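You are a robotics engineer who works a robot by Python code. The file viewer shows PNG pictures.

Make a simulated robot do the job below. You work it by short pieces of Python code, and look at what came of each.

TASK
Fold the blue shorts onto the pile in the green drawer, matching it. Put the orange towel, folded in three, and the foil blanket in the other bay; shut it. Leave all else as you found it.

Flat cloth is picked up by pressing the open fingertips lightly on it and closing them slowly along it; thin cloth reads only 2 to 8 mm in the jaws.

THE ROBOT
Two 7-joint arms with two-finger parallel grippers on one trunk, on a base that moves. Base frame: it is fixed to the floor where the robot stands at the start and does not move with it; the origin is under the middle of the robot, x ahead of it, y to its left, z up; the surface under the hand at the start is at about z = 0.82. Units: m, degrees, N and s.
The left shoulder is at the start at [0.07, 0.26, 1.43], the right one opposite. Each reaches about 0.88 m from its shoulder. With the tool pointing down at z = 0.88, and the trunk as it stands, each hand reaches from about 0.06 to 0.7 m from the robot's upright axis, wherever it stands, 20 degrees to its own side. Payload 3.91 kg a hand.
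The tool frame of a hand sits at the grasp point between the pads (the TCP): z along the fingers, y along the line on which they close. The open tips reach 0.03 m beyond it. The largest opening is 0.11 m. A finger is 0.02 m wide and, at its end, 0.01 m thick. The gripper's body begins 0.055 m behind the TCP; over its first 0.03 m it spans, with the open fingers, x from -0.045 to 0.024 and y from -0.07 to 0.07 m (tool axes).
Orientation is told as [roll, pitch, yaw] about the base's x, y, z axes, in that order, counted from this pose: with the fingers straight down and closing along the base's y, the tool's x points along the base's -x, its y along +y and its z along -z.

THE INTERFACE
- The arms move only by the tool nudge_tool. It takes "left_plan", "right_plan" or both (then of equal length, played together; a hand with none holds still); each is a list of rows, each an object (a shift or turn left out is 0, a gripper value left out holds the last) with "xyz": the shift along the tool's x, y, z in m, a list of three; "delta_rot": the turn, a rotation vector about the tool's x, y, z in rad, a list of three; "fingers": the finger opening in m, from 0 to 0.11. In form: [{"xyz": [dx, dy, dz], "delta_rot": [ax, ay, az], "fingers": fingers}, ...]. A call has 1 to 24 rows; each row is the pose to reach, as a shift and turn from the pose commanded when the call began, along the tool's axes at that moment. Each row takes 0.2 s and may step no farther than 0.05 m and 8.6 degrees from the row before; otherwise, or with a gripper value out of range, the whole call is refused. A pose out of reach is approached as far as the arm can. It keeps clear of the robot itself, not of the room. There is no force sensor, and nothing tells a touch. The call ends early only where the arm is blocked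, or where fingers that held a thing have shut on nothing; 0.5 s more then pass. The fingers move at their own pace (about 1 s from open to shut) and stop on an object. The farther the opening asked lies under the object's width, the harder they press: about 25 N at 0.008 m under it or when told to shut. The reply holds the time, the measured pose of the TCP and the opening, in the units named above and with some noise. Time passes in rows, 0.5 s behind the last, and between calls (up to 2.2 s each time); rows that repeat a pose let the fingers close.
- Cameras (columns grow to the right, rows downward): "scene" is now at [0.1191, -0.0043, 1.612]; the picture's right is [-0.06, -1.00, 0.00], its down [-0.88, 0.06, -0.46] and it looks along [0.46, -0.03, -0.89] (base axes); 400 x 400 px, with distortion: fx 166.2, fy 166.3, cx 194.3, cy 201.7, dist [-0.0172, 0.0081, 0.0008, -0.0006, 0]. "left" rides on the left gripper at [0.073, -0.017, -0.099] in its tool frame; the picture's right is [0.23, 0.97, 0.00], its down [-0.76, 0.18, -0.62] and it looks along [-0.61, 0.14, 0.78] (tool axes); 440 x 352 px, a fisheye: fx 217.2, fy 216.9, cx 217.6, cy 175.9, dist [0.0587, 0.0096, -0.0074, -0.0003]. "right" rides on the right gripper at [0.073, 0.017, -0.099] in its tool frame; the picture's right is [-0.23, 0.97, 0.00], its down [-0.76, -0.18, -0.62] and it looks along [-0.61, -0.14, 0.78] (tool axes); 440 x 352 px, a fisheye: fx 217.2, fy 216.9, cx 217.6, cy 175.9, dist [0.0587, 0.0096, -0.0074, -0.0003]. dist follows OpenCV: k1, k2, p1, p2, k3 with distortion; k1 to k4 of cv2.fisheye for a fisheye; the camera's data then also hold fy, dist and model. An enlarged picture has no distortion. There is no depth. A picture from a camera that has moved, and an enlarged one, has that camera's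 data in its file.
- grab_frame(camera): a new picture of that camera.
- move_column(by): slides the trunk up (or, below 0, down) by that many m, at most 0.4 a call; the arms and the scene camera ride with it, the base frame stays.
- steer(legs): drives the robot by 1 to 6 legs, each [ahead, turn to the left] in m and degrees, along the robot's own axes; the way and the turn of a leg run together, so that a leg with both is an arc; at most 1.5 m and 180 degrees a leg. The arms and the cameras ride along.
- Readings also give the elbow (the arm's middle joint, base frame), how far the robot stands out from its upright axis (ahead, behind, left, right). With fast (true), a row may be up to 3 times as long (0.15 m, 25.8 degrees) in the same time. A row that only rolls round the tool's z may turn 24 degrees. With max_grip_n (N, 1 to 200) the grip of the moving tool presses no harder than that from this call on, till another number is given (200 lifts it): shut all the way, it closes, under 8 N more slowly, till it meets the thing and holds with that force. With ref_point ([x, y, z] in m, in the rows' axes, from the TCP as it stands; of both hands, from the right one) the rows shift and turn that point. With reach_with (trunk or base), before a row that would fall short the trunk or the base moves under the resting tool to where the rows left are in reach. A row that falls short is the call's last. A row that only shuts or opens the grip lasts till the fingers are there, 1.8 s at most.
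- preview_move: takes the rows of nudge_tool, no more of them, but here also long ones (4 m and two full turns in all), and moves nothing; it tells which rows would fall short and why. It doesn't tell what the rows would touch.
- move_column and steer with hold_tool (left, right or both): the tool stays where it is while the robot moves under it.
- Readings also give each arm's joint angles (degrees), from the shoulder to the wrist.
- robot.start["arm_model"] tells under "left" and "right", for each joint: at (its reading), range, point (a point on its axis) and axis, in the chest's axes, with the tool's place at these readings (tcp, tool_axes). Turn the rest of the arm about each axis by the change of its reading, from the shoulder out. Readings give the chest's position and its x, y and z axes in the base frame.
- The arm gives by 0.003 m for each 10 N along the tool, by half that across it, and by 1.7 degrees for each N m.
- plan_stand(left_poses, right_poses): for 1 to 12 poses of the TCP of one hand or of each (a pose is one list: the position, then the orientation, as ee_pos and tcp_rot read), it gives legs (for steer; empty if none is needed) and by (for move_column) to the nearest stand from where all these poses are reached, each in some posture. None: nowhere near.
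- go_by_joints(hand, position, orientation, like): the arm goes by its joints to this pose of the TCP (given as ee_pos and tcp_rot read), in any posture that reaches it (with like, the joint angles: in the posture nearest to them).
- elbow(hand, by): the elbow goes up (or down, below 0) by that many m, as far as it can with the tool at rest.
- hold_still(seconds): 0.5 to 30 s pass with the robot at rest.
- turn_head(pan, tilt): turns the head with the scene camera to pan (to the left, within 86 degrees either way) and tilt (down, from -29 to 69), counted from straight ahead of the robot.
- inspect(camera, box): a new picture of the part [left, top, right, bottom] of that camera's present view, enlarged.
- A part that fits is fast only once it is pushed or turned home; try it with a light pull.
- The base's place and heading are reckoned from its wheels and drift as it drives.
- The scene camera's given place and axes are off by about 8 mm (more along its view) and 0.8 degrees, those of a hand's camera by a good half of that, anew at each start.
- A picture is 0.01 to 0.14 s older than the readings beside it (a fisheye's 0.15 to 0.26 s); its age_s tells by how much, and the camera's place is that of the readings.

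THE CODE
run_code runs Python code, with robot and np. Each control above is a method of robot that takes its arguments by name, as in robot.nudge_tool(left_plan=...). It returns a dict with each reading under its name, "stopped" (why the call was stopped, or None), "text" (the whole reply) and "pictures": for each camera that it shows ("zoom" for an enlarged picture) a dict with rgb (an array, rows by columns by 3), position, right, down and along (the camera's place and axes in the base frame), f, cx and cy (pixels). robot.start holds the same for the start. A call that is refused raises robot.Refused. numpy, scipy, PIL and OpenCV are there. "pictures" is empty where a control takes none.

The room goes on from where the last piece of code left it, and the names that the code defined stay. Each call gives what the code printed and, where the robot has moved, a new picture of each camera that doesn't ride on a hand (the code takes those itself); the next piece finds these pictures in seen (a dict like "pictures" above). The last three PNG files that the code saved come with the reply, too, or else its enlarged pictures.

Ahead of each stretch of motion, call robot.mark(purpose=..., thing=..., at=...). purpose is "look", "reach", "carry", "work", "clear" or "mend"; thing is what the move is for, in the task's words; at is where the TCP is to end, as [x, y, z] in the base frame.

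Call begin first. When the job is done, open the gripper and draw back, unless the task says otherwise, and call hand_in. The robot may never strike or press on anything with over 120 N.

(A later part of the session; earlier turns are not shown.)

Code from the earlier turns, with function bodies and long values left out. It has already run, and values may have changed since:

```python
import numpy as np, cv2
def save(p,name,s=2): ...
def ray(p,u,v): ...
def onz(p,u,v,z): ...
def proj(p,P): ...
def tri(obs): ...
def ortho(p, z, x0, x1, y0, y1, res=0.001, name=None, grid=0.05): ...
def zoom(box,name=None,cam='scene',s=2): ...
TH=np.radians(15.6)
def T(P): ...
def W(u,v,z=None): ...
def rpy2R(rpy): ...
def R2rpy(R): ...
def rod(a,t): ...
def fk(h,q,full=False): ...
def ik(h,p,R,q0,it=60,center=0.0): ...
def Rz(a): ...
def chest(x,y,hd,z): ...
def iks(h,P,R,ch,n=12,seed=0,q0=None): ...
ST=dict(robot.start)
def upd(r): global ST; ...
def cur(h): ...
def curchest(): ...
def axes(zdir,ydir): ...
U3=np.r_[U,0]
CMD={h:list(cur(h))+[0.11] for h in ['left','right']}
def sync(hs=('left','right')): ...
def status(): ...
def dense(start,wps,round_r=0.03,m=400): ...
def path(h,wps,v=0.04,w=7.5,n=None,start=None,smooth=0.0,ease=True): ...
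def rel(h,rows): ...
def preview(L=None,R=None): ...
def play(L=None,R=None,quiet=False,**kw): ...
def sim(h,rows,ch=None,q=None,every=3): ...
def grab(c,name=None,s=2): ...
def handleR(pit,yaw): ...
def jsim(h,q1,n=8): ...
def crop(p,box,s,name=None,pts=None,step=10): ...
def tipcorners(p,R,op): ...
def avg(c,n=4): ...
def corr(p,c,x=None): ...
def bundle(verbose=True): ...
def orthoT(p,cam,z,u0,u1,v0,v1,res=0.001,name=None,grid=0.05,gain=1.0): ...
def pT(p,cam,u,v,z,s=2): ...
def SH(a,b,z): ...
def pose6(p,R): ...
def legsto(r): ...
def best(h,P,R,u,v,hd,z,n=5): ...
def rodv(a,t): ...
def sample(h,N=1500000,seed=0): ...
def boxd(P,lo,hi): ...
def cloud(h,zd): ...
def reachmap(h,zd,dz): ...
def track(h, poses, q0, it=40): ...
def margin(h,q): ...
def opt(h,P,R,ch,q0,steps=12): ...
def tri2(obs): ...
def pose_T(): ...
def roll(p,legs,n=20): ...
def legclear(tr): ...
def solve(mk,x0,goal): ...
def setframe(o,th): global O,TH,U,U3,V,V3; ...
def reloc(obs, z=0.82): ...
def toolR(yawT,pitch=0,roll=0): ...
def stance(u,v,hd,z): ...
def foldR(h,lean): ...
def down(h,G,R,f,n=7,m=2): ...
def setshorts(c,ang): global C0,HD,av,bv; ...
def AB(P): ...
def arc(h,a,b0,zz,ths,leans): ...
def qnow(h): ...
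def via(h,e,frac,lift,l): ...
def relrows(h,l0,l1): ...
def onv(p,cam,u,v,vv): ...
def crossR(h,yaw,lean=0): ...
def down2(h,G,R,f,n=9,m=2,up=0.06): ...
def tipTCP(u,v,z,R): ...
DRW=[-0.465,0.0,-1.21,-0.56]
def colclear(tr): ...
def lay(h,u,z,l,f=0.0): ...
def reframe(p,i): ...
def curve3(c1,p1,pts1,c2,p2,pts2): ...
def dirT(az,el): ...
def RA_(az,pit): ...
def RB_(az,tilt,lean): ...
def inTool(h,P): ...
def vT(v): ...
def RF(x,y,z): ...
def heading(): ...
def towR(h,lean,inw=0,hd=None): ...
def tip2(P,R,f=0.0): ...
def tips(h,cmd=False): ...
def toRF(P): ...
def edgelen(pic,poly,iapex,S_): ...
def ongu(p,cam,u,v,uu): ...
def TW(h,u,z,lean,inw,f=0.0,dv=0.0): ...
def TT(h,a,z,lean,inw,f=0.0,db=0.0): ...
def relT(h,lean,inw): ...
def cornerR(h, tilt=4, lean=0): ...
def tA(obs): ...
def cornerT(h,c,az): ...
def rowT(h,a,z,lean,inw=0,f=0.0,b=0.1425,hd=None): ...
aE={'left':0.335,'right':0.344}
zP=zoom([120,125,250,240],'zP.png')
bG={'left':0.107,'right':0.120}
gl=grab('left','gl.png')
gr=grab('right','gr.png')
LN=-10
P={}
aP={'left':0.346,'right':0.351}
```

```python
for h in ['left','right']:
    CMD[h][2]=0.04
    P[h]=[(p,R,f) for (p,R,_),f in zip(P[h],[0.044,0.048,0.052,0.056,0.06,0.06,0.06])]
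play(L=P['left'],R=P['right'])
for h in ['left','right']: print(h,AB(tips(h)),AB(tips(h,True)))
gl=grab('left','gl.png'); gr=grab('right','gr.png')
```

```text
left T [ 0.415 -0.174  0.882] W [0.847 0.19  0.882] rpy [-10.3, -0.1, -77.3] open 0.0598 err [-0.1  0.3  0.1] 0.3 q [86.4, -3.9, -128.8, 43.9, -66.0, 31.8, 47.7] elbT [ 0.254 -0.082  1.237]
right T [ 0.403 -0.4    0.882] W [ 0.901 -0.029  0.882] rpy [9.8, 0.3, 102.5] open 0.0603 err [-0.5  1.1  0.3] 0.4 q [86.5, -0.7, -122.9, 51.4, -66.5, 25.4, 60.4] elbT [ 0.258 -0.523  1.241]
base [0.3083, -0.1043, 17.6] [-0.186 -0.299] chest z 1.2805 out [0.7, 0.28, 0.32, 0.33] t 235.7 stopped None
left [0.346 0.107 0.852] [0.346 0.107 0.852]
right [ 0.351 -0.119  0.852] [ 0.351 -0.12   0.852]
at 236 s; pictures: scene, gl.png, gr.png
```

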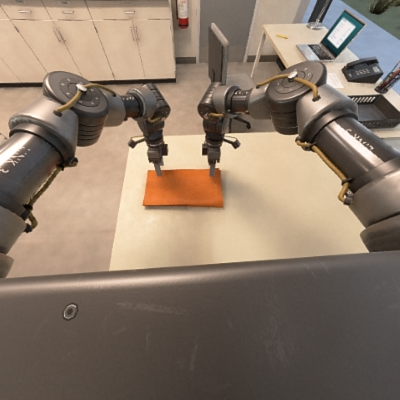

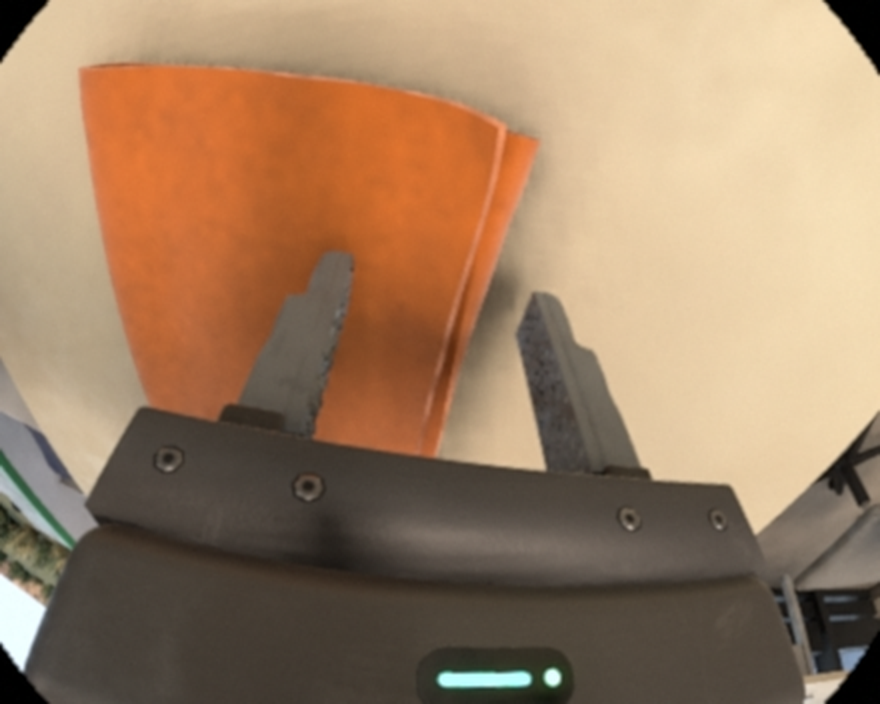

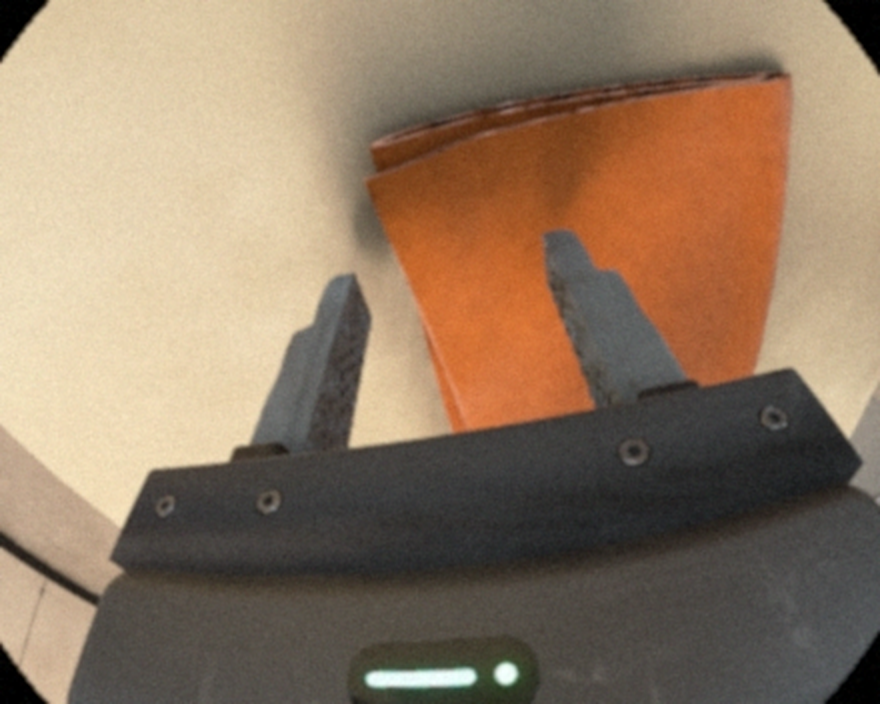

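```python
P={}
for h in ['left','right']:
    a0=aP[h]
    rows=[rowT(h,a0,z,LN,f=0.06,b=bG[h]) for z in (0.843,0.835,0.830,0.828)]
    for f in (0.054,0.048,0.042,0.036,0.030,0.024,0.018,0.012):
        rows.append(rowT(h,a0-0.8*(0.06-max(f,0.016))/2,0.828,LN,f=f,b=bG[h]))
    p,R,_=rows[-1]
    rows.append((p,R,0.0))
    P[h]=rows
pv=preview(L=P['left'],R=P['right'])
txt=pv if isinstance(pv,str) else str(pv)
assert 'every row' in txt
play(L=P['left'],R=P['right'])
for h in ['left','right']: print(h,AB(tips(h)),AB(tips(h,True)))
zR=zoom([120,125,250,240],'zR.png')
gl=grab('left','gl.png'); gr=grab('right','gr.png')
```

```text
every row is in reach
left T [ 0.397 -0.173  0.86 ] W [0.83  0.186 0.86 ] rpy [-10.0, -0.4, -77.5] open 0.0084 err [-0.2 -0.5  2. ] 0.4 q [84.5, -0.8, -125.2, 50.1, -64.8, 25.2, 50.3] elbT [ 0.254 -0.063  1.227]
right T [ 0.385 -0.399  0.86 ] W [ 0.884 -0.034  0.86 ] rpy [9.8, -0.2, 102.4] open 0.0088 err [-0.6  0.4  2.2] 0.3 q [84.3, 1.4, -120.7, 55.8, -65.2, 20.6, 62.7] elbT [ 0.258 -0.536  1.227]
base [0.3083, -0.1043, 17.6] [-0.186 -0.299] chest z 1.2805 out [0.68, 0.28, 0.33, 0.33] t 239.7 stopped None
left [0.328 0.106 0.83 ] [0.329 0.107 0.828]
right [ 0.333 -0.12   0.83 ] [ 0.333 -0.12   0.828]
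at 240 s; pictures: scene, zR.png, gl.png, gr.png
```

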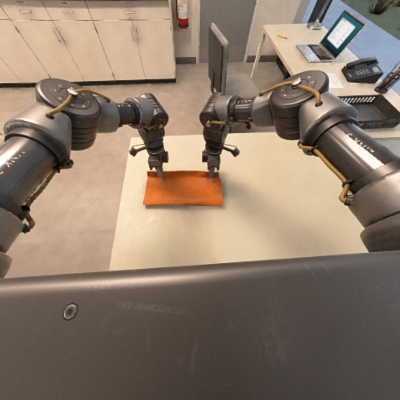

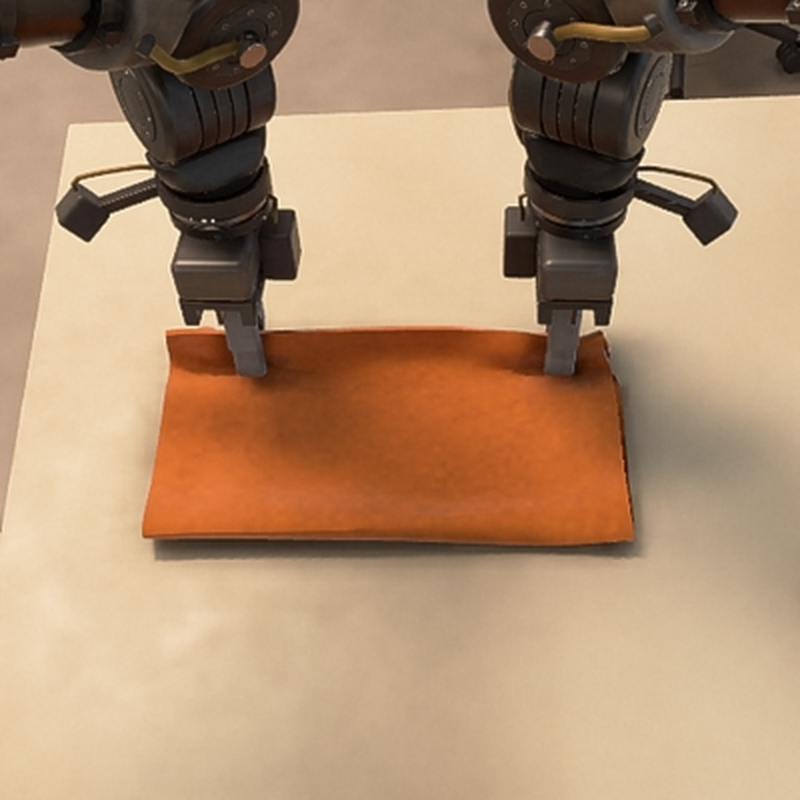

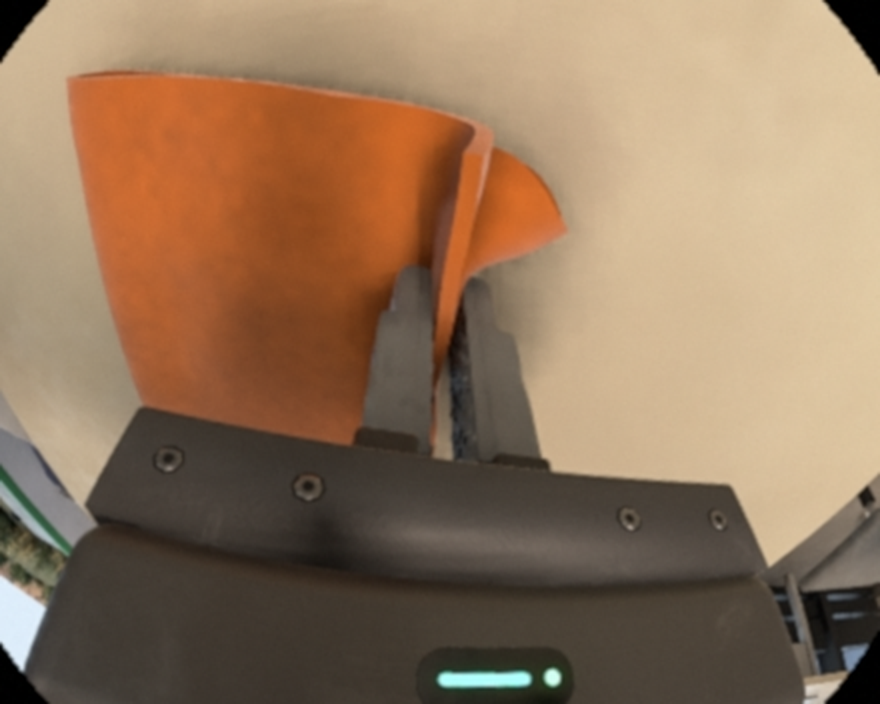

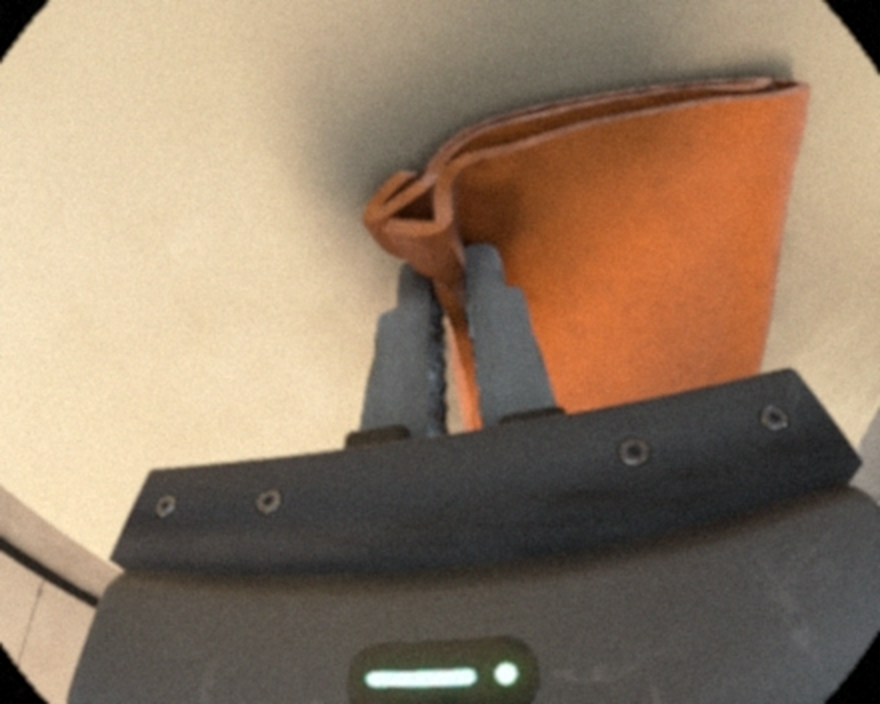

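```python
print(ST.get('base'), pose_T())
hb=pose_T()[2] if len(pose_T())>2 else None
print(hb, toRF(tips('left')), toRF(tips('right')))
```

```text
None [-0.18621944 -0.29852379  0.63855792]
0.6385579238257755 [0.582 0.119 0.83 ] [ 0.569 -0.106  0.83 ]
at 240 s; pictures: none, as the robot has not moved
```

```python
def hdW(): return pose_T()[2]+np.degrees(TH)
def rowRF(h,x,y,z,lean,inw=0,f=0.0,dyaw=0):
    return tip2(RF(x,y,z),towR(h,lean,inw,hdW()+dyaw),f)
yG={'left':0.094,'right':-0.133}
P={}
for h in ['left','right']:
    a0=AB(tips(h,True))[0]
    P[h]=path(h,[rowT(h,a0-0.004,0.865,-10,b=bG[h]),rowT(h,a0-0.03,0.925,-7,b=bG[h]),rowT(h,a0-0.08,0.975,-2,b=bG[h]),rowRF(h,0.47,yG[h],1.055,4)],n=16,smooth=0.02)
    print([np.round(AB(p+0.03*R[:,2]),3).tolist() for p,R,f in P[h]])
pv=preview(L=P['left'],R=P['right'])
print([round(float(np.linalg.norm((a[0]+0.03*a[1][:,2])-(b[0]+0.03*b[1][:,2]))),3) for a,b in zip(P['left'],P['right'])])
```

```text
[[0.328, 0.107, 0.837], [0.326, 0.107, 0.855], [0.322, 0.107, 0.872], [0.315, 0.107, 0.888], [0.308, 0.107, 0.905], [0.301, 0.107, 0.921], [0.29, 0.107, 0.934], [0.278, 0.107, 0.947], [0.265, 0.107, 0.959], [0.253, 0.107, 0.971], [0.245, 0.102, 0.986], [0.238, 0.096, 1.001], [0.233, 0.089, 1.017], [0.226, 0.082, 1.032], [0.221, 0.075, 1.047], [0.218, 0.072, 1.055]]
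[[0.332, -0.12, 0.837], [0.33, -0.12, 0.854], [0.326, -0.12, 0.871], [0.319, -0.12, 0.887], [0.312, -0.12, 0.903], [0.305, -0.12, 0.919], [0.295, -0.12, 0.933], [0.283, -0.12, 0.945], [0.271, -0.12, 0.957], [0.259, -0.119, 0.969], [0.251, -0.124, 0.984], [0.248, -0.13, 0.999], [0.244, -0.138, 1.015], [0.242, -0.144, 1.031], [0.238, -0.151, 1.047], [0.237, -0.154, 1.055]]
every row is in reach
[0.227, 0.227, 0.227, 0.227, 0.227, 0.227, 0.227, 0.227, 0.227, 0.227, 0.226, 0.226, 0.226, 0.227, 0.227, 0.227]
at 240 s; pictures: scene
```

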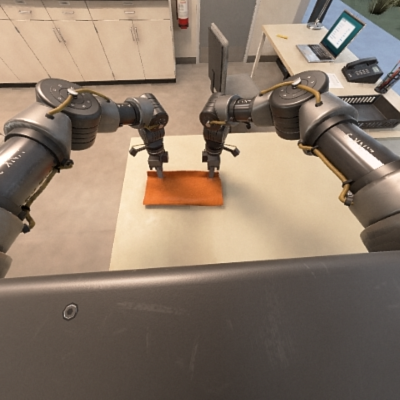

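```python
robot.mark(purpose='carry',thing='orange towel',at=[float(x) for x in W(-0.33,-1.0,0.725)])
play(L=P['left'],R=P['right'])
zS=zoom([110,110,260,250],'zS.png')
gl=grab('left','gl.png'); gr=grab('right','gr.png')
```

```text
left T [ 0.278 -0.199  1.085] W [0.723 0.127 1.085] rpy [3.6, -0.5, -72.5] open 0.0079 err [0.5 0.5 0.2] 0.6 q [113.4, 13.7, -108.8, 113.7, -69.1, 12.0, 99.4] elbT [0.227 0.028 1.421]
right T [ 0.278 -0.425  1.084] W [ 0.789 -0.09   1.084] rpy [-3.9, -0.1, 107.3] open 0.0077 err [-1.1  0.7 -0.5] 0.3 q [114.5, 18.8, -110.8, 117.5, -68.8, 11.0, 97.2] elbT [ 0.222 -0.649  1.424]
base [0.3083, -0.1043, 17.6] [-0.186 -0.299] chest z 1.2815 out [0.52, 0.28, 0.39, 0.42] t 243.4 stopped None
at 244 s; pictures: scene, zS.png, gl.png, gr.png
```

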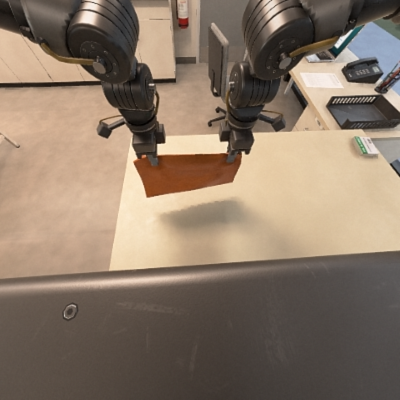

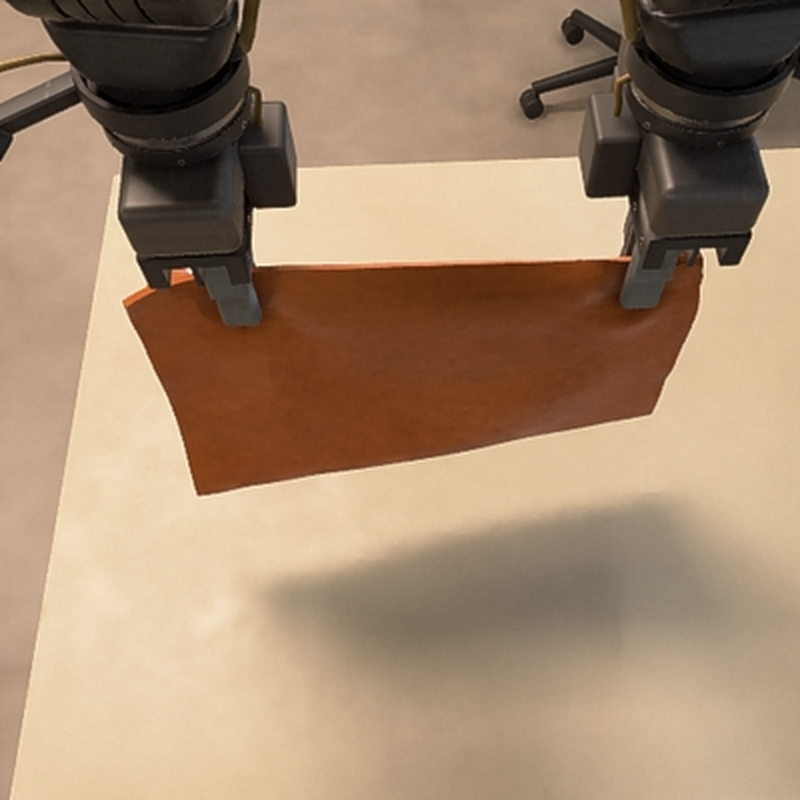

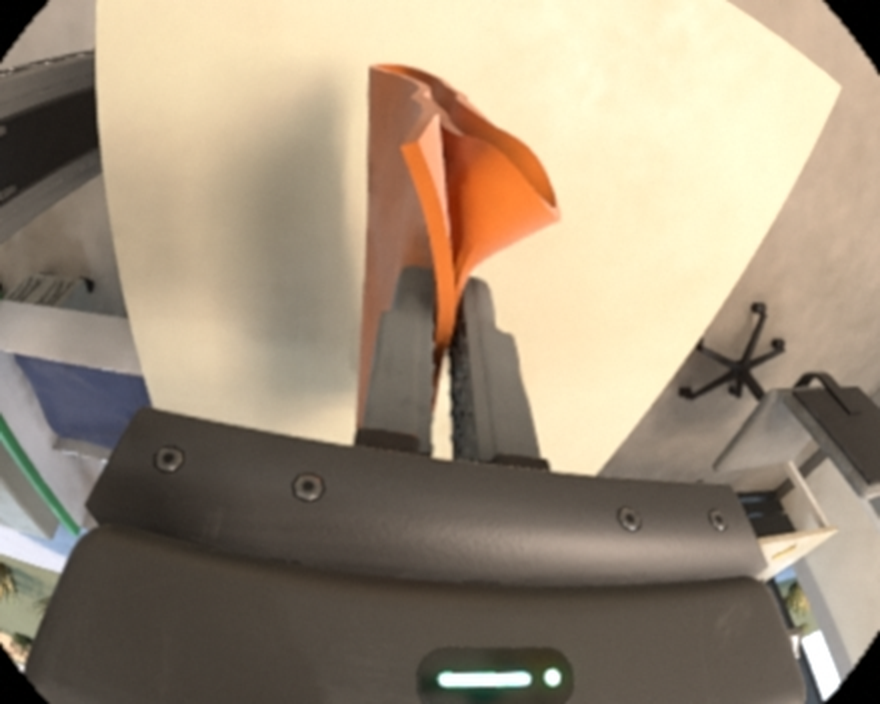

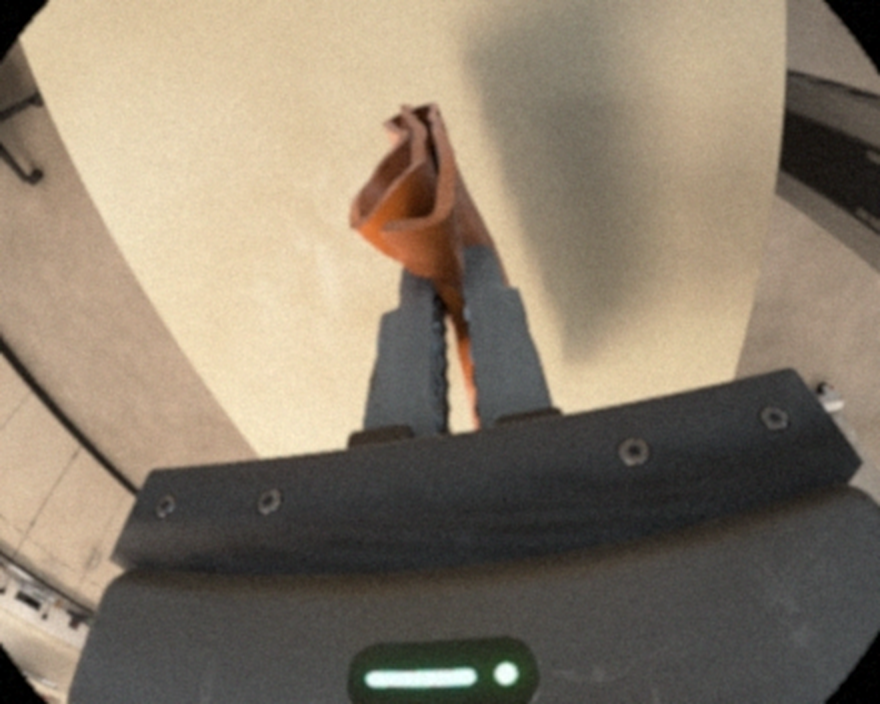

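```python
p0=pose_T()
legs=[[0,-97.0],[0.205,6.4]]
tr=roll(p0,legs)
print(np.round(np.array(tr)[-1],3), legclear(tr), colclear(tr))
print(DRW)
# IK check of the placing poses from that stand
for cz in (1.28,1.22,1.18):
    ch=stance(-0.2,-0.50,-90,cz)
    for h,u in (('left',-0.107),('right',-0.333)):
        q=qnow(h); out=[]
        for v,z,ln in ((-1.155,0.86,8),(-1.15,0.815,10),(-1.08,0.755,18),(-1.005,0.695,25)):
            p,R,f=tip2(W(u,v,z),towR(h,ln,-6,np.degrees(TH)-90),0)
            res=opt(h,p,R,ch,q)
            out.append(res)
            q=res[0] if isinstance(res,tuple) else q
        print(cz,h,[ (np.round(o[0]).astype(int).tolist(),)+tuple(np.round(x,3) for x in o[1:]) for o in (out[0],out[-1])])
print(np.round(towR('left',0,-6,np.degrees(TH)-90)[:,2]@U3,3))
```

```text
[ -0.198  -0.503 -89.961] 0.034 (np.float64(0.048), np.float64(0.371))
[-0.465, 0.0, -1.21, -0.56]
1.28 left [([86, -5, -122, 47, -64, 8, 58], np.float64(17.736)), ([33, 14, -66, 82, -41, -74, 15], np.float64(37.162))]
1.28 right [([87, 1, -122, 54, -63, 6, 58], np.float64(21.093)), ([31, 19, -64, 86, -40, -73, 12], np.float64(42.199))]
1.22 left [([95, -4, -124, 56, -65, 13, 64], np.float64(19.199)), ([73, 4, -120, 90, -64, -43, 90], np.float64(19.852))]
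1.22 right [([95, 2, -123, 61, -64, 10, 63], np.float64(19.803)), ([72, 11, -120, 94, -62, -45, 86], np.float64(21.996))]
1.18 left [([100, -3, -125, 60, -65, 16, 66], np.float64(18.9)), ([80, 2, -124, 97, -66, -38, 99], np.float64(17.975))]
1.18 right [([101, 2, -125, 65, -65, 14, 65], np.float64(19.358)), ([80, 9, -124, 101, -64, -40, 96], np.float64(19.756))]
0.105
at 244 s; pictures: none, as the robot has not moved
```

```python
r=robot.steer(legs=legs); upd(r); sync(); status()
sA=grab('scene','sA.png')
zT=zoom([90,130,310,270],'zT.png')
```

```text
left T [ 0.256 -0.469  1.085] W [ 0.781 -0.139  1.085] rpy [3.7, -0.5, -105.3] open 0.0079 err [0. 0. 0.] 0.0 q [113.4, 13.7, -108.8, 113.7, -69.2, 12.0, 99.5] elbT [ 0.336 -0.251  1.421]
right T [ 0.132 -0.658  1.084] W [ 0.718 -0.356  1.084] rpy [-4.4, 0.0, 74.4] open 0.0075 err [0. 0. 0.] 0.0 q [114.5, 18.8, -110.7, 118.0, -68.8, 10.4, 97.6] elbT [-0.036 -0.815  1.424]
base [0.3019, -0.1024, -15.4] [-0.192 -0.295] chest z 1.2815 out [0.52, 0.28, 0.39, 0.42] t 250.5 stopped stopped in leg 1: the robot was blocked (the scanner: something stands in the base's way); the commanded pose is now the measured one
at 251 s; pictures: scene, sA.png, zT.png
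```

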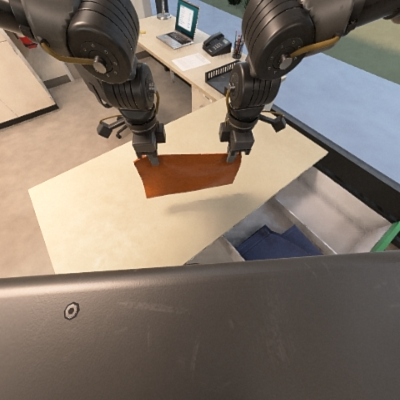

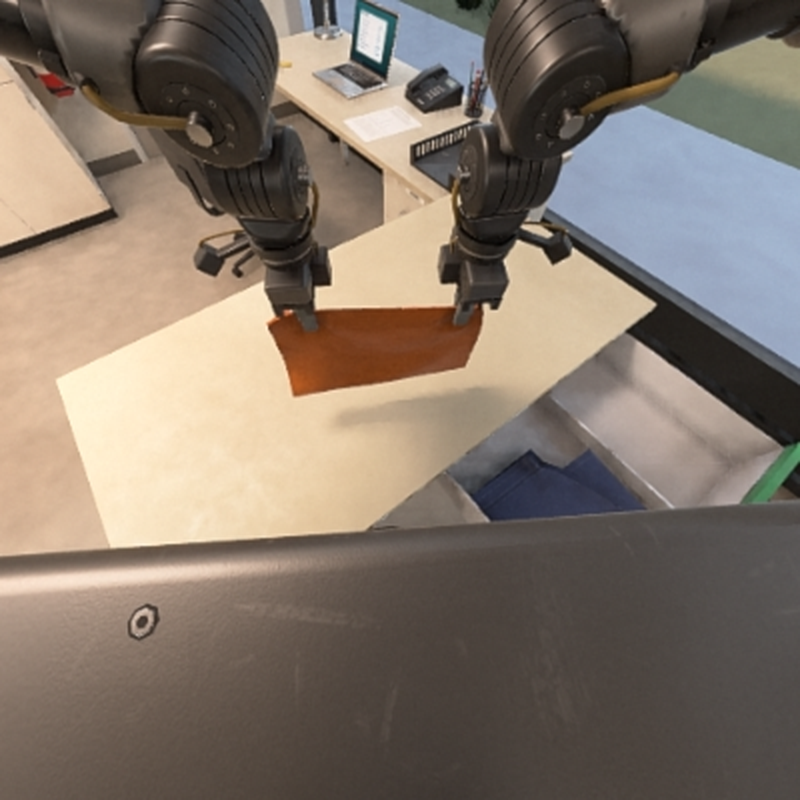

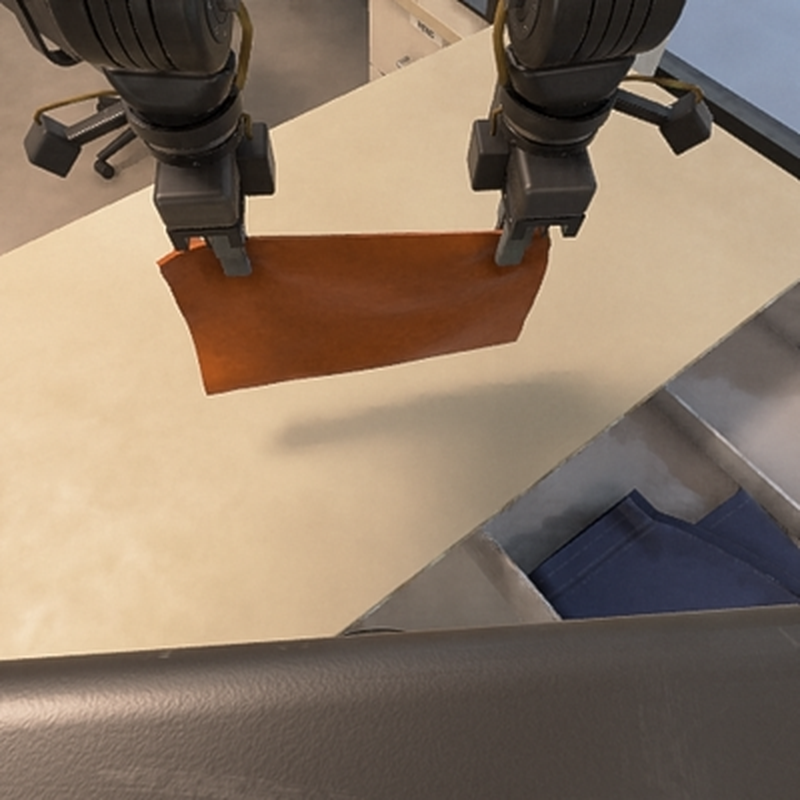

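```python
print(r['text'])
gl=grab('left','gl.png'); gr=grab('right','gr.png')
print([k for k in robot.start.keys()])
print(robot.start['text'][:3000])
```

```text
time: 250.5
left_ee_pos: [0.7814, -0.1387, 1.0853]
left_tcp_rot: [3.7, -0.5, -105.3]
left_opening: 0.0079
left_joint angles: [113.4, 13.7, -108.8, 113.7, -69.2, 12.0, 99.5]
left_elbow: [0.794, 0.093, 1.421]
right_ee_pos: [0.7176, -0.3556, 1.0841]
right_tcp_rot: [-4.4, 0.0, 74.4]
right_opening: 0.0075
right_joint angles: [114.5, 18.8, -110.7, 118.0, -68.8, 10.4, 97.6]
right_elbow: [0.603, -0.554, 1.424]
trunk travel left (down, up): [-0.792, 0.148]
robot x, y, heading: [0.3019, -0.1024, -15.4]
stands out: [0.52, 0.28, 0.39, 0.42]
chest position: [0.3054, -0.1027, 1.2815]
chest axes: [[0.9626, -0.2708, -0.0003], [0.2708, 0.9626, 0.0], [0.0002, -0.0001, 1.0]]
head pan, tilt: [-3.6, 62.3]
stopped in leg 1: the robot was blocked (the scanner: something stands in the base's way); the commanded pose is now the measured one
['stopped', 'text', 'time', 'left_ee_pos', 'left_tcp_rot', 'left_opening', 'left_joint angles', 'left_elbow', 'right_ee_pos', 'right_tcp_rot', 'right_opening', 'right_joint angles', 'right_elbow', 'trunk travel left (down, up)', 'robot x, y, heading', 'stands out', 'chest position', 'chest axes', 'head pan, tilt', 'pictures', 'arm_model']
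time: 0.0
left_ee_pos: [0.557, 0.3011, 1.0212]
left_tcp_rot: [0.0, 0.1, 0.1]
left_opening: 0.11
left_joint angles: [81.2, 34.1, -104.6, 81.1, -69.6, -4.2, 137.3]
left_elbow: [0.395, 0.447, 1.372]
right_ee_pos: [0.6174, -0.2074, 1.0318]
right_tcp_rot: [0.0, 0.0, 0.0]
right_opening: 0.11
right_joint angles: [37.2, -6.5, 7.2, 72.4, -27.1, -111.1, 23.7]
right_elbow: [0.322, -0.221, 1.149]
trunk travel left (down, up): [-0.94, 0.0]
robot x, y, heading: [0.0035, 0.001, -0.1]
stands out: [0.67, 0.28, 0.53, 0.32]
chest position: [0.0003, 0.0001, 1.4299]
chest axes: [[1.0, 0.0, -0.0002], [0.0, 1.0, -0.0001], [0.0002, 0.0001, 1.0]]
head pan, tilt: [-3.6, 62.3]
at 251 s; pictures: gl.png, gr.png
```

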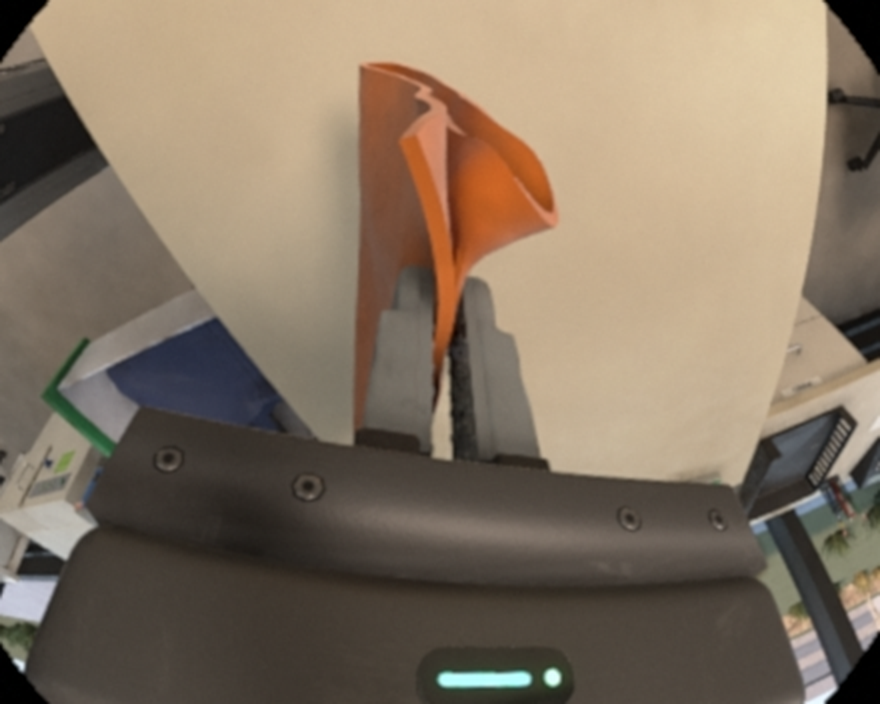

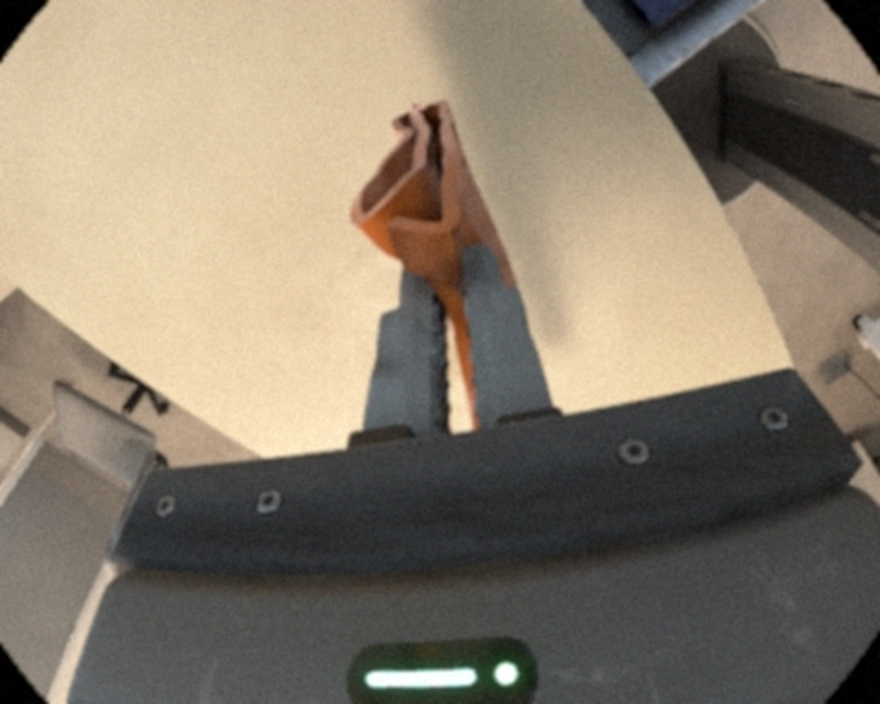

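```python
import os,glob
print(os.getcwd(), sorted(glob.glob('*.png'),key=os.path.getmtime))
za=zoom([300,0,440,140],'za.png',cam='right')
zb=zoom([0,10,120,190],'zb.png',cam='left')
```

```text
/workdir/runs/start0 ['z.png', 'left.png', 'right.png', 'c.png', 'a.png', 'b.png', 'zK.png', 'oK.png', 'zL.png', 'zM.png', 'zN.png', 'zO.png', 'zP.png', 'zQ.png', 'zR.png', 'zS.png', 'sA.png', 'zT.png', 'gl.png', 'gr.png']
at 251 s; pictures: za.png, zb.png
```

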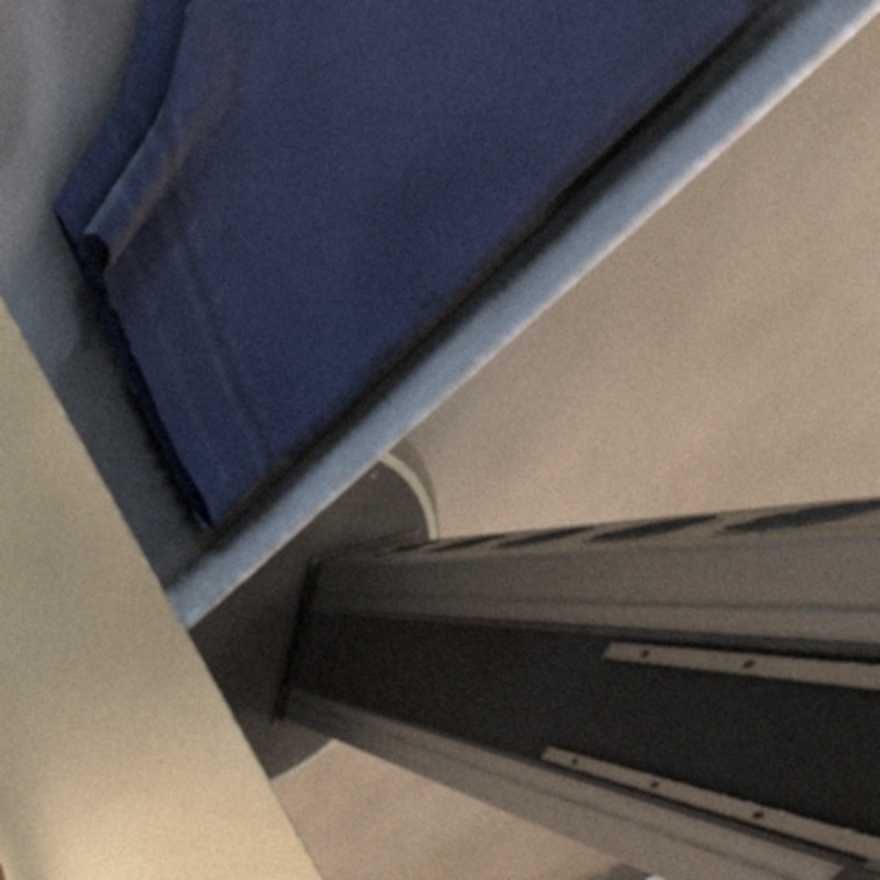

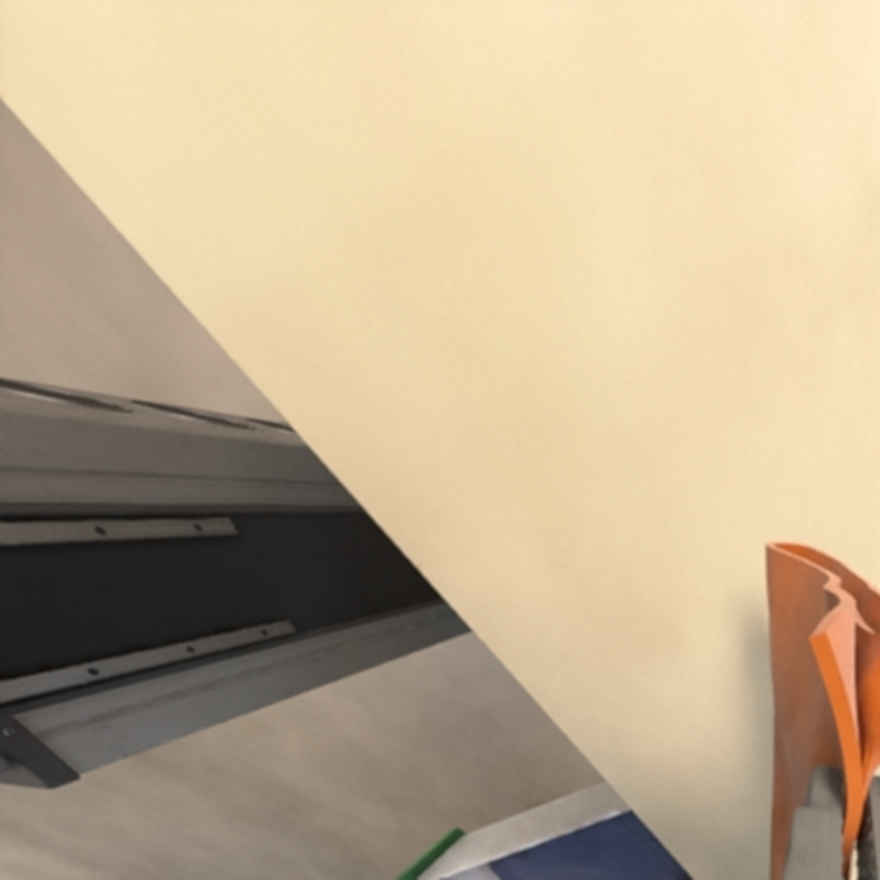

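```python
print(pose_T())
for nm,(u,v) in dict(FL=(57,379),NR=(657,304),fe=(370,528),le=(110,547)).items(): print(nm,np.round(pT(sA,'scene',u,v,0.82),3))
reloc([(sA,'scene',57,379,'FL',1),(sA,'scene',657,304,'NR',1),(sA,'scene',370,528,(0,None),1),(sA,'scene',110,547,(None,0),1)])
p0=pose_T(); print(p0)
legs=[[-0.12,0],[0,-22.0],[0.29,-90-(p0[2]-22.0)]]
tr=np.array(roll(p0,legs))
print(legs,np.round(tr[-1],3), legclear(tr), colclear(tr))
print(np.round(np.hypot(tr[::5,0]-0.04,tr[::5,1]+0.043),3))
```

```text
[ -0.19178677  -0.29483937 -32.36144208]
FL [ 0.661 -0.001  0.82 ]
NR [ 1.00e-03 -1.28e+00  8.20e-01]
fe [-0.006 -0.383  0.82 ]
le [ 0.236 -0.     0.82 ]
shift [-0.0065 -0.0037] 0.49 res [-0.0001 -0.0021  0.0017  0.0029 -0.0016 -0.0008]
robot [ -0.187  -0.292 -32.853]
[ -0.18700775  -0.29159478 -32.85257992]
[[-0.12, 0], [0, -22.0], [0.29, np.float64(-35.14742007754544)]] [ -0.202  -0.499 -90.   ] 0.031 (np.float64(0.092), np.float64(0.371))
[0.338 0.344 0.354 0.365 0.376 0.376 0.376 0.376 0.375 0.385 0.417 0.467]
at 251 s; pictures: none, as the robot has not moved
```

```python
robot.mark(purpose='mend',thing='orange towel',at=[float(x) for x in W(-0.33,-0.97,1.084)])
r=robot.steer(legs=[[float(a),float(b)] for a,b in legs]); upd(r); sync(); status()
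sA=grab('scene','sA.png')
zT=zoom([90,130,310,270],'zT.png')
```

```text
left T [-0.103 -0.974  1.085] W [ 0.587 -0.728  1.085] rpy [3.6, -0.4, -162.0] open 0.0079 err [0. 0. 0.] 0.0 q [113.4, 13.6, -108.7, 113.7, -69.3, 12.0, 99.5] elbT [ 0.124 -0.923  1.421]
right T [-0.328 -0.972  1.083] W [ 0.371 -0.794  1.083] rpy [-4.3, 0.0, 17.7] open 0.0075 err [0. 0. 0.] 0.0 q [114.4, 18.7, -110.7, 117.9, -68.9, 10.4, 97.6] elbT [-0.551 -0.915  1.424]
base [0.3551, -0.309, -72.1] [-0.198 -0.505] chest z 1.2814 out [0.52, 0.28, 0.39, 0.42] t 255.1 stopped None
at 256 s; pictures: scene, sA.png, zT.png
```

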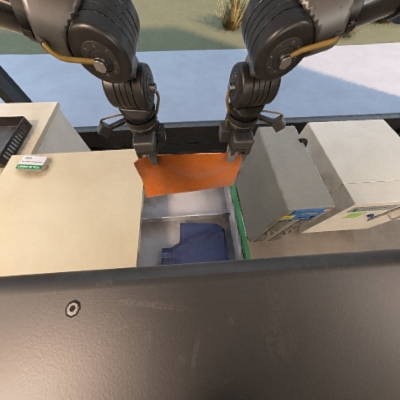

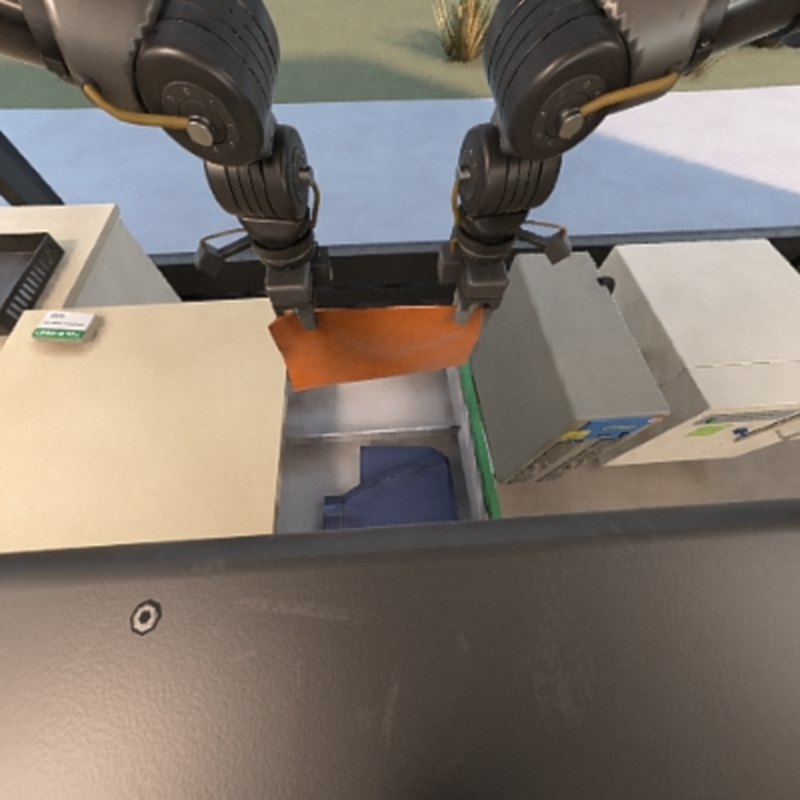

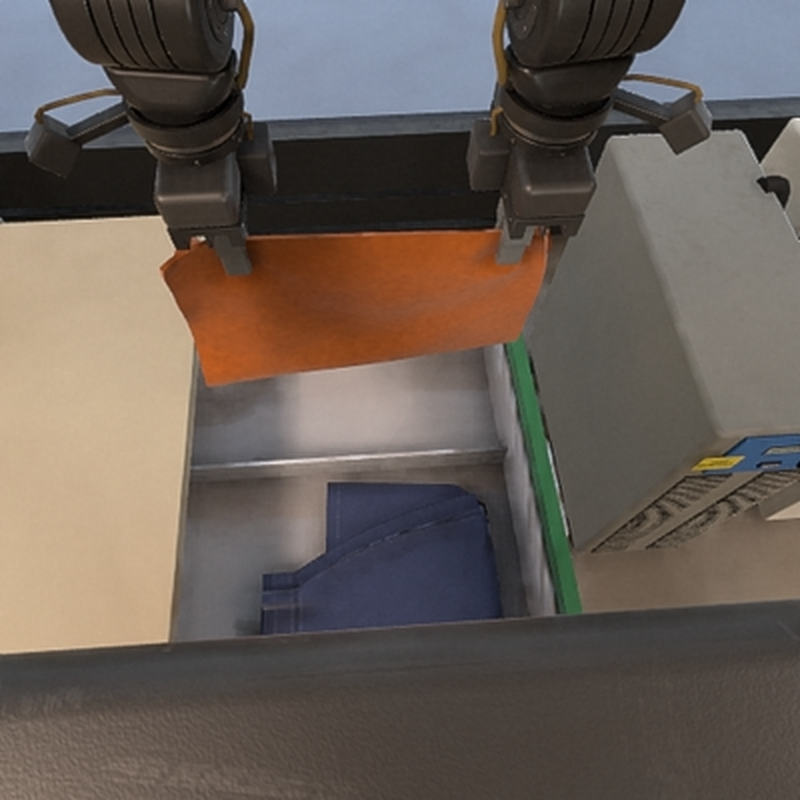

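```python
zU=zoom([0,130,150,280],'zU.png')
gl=grab('left','gl.png'); gr=grab('right','gr.png')
for nm,(u,v) in dict(fe1=(170,641),fe2=(193,345),re1=(10,223),re2=(160,215)).items(): print(nm,np.round(pT(zT,'scene',u,v,0.82),3))
```

```text
fe1 [-0.    -0.708  0.82 ]
fe2 [ 0.005 -1.053  0.82 ]
re1 [ 0.276 -1.273  0.82 ]
re2 [ 0.069 -1.276  0.82 ]
at 258 s; pictures: zU.png, gl.png, gr.png
```

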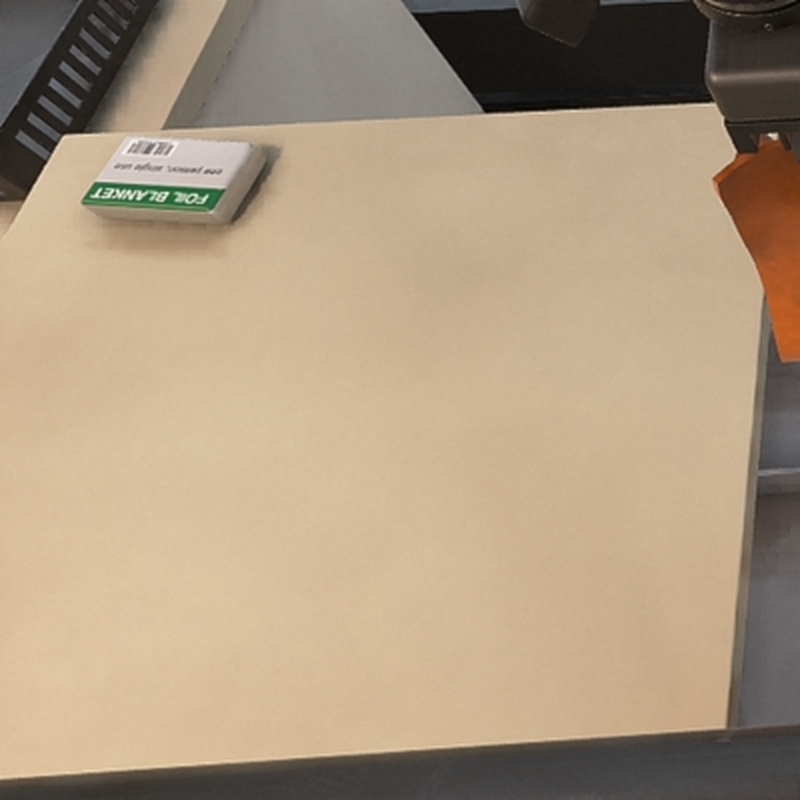

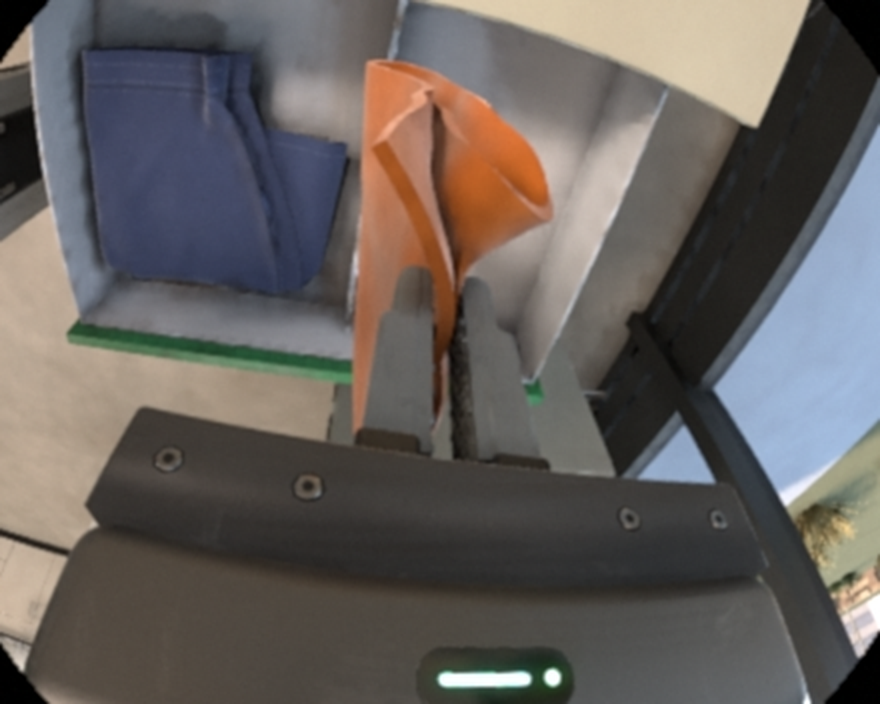

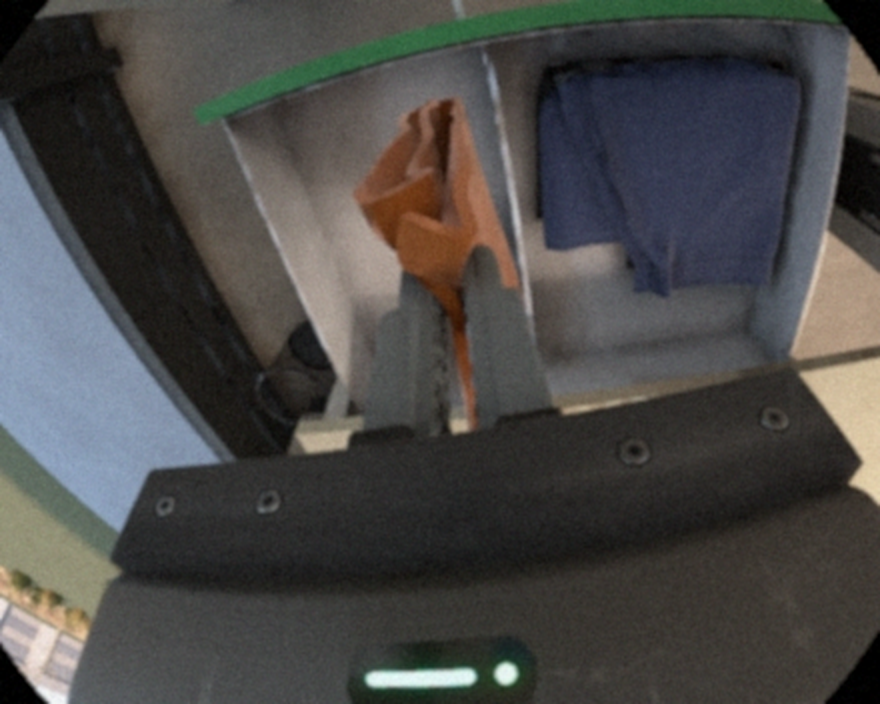

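```python
reloc([(zT,'scene',170,641,(0,None),1),(zT,'scene',193,345,(0,None),1),(zU,'scene',62,135,'FR',1),(zU,'scene',712,103,(None,-1.281),1),(gl,'left',756,127,'NR',1)])
for nm,obs in dict(botL=[('scene',zT,207,387),('left',gl,368,61)],botR=[('scene',zT,518,340),('right',gr,455,99)],topL=[('scene',zT,161,267),('left',gl,374,148)],panelR=[('left',gl,541,402),('right',gr,199,122)],panelL=[('left',gl,68,338),('right',gr,838,22)],divF=[('scene',zT,501,449),('right',gr,484,50)]).items():
    print(nm,tri2(obs))
for nm,(pic,cam,u,v,z) in dict(rw1=(gl,'left',667,88,0.78),rw2=(gl,'left',536,376,0.78),rw3=(gr,'right',226,122,0.78),rw4=(gr,'right',322,345,0.78),dv1=(zT,'scene',195,468,0.71),dv2=(zT,'scene',500,450,0.71),dv3=(gl,'left',403,5,0.71),dv4=(gr,'right',530,300,0.71),fw1=(zT,'scene',507,345,0.79),fw2=(zT,'scene',566,612,0.79),fw3=(gr,'right',400,56,0.79)).items():
    print(nm,np.round(pT(pic,cam,u,v,z),3))
FO=[pT(zU,'scene',u,v,0.845) for u,v in ((125,137),(257,143),(209,213),(80,204))]
print(np.round(FO,3), np.round(np.mean(FO,0),3))
print('foil bottom',np.round(pT(zU,'scene',228,224,0.82),3),np.round(pT(zU,'scene',266,160,0.82),3),np.round(pT(zU,'scene',100,218,0.82),3))
for h in ['left','right']: print(h,T(tips(h)))
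```

```text
shift [-0.0078  0.0046] 0.65 res [-0.0025 -0.001   0.0001 -0.0023 -0.0012  0.0034  0.0035]
robot [ -0.198  -0.509 -90.203]
botL (array([-0.05 , -0.936,  0.925]), array([0.0019, 0.0019]))
botR (array([-0.372, -0.973,  0.921]), array([0.0001, 0.0001]))
topL (array([-0.056, -0.951,  1.087]), array([0.0001, 0.0001]))
panelR (array([-0.409, -1.213,  0.791]), array([0.0027, 0.0027]))
panelL (array([-0.399, -0.593,  0.789]), array([0.019, 0.019]))
divF (array([-0.391, -0.947,  0.692]), array([0.0008, 0.0008]))
rw1 [-0.003 -1.193  0.78 ]
rw2 [-0.372 -1.19   0.78 ]
rw3 [-0.399 -1.195  0.78 ]
rw4 [-0.122 -1.201  0.78 ]
dv1 [ 0.018 -0.941  0.71 ]
dv2 [-0.386 -0.938  0.71 ]
dv3 [ 0.    -0.943  0.71 ]
dv4 [-0.093 -0.945  0.71 ]
fw1 [-0.4   -1.051  0.79 ]
fw2 [-0.404 -0.717  0.79 ]
fw3 [-0.403 -1.017  0.79 ]
[[ 0.573 -1.252  0.845]
 [ 0.453 -1.236  0.845]
 [ 0.468 -1.158  0.845]
 [ 0.581 -1.176  0.845]] [ 0.519 -1.206  0.845]
foil bottom [ 0.474 -1.167  0.82 ] [ 0.465 -1.24   0.82 ] [ 0.589 -1.181  0.82 ]
left [-0.108 -0.982  1.055]
right [-0.334 -0.977  1.053]
at 258 s; pictures: none, as the robot has not moved
```

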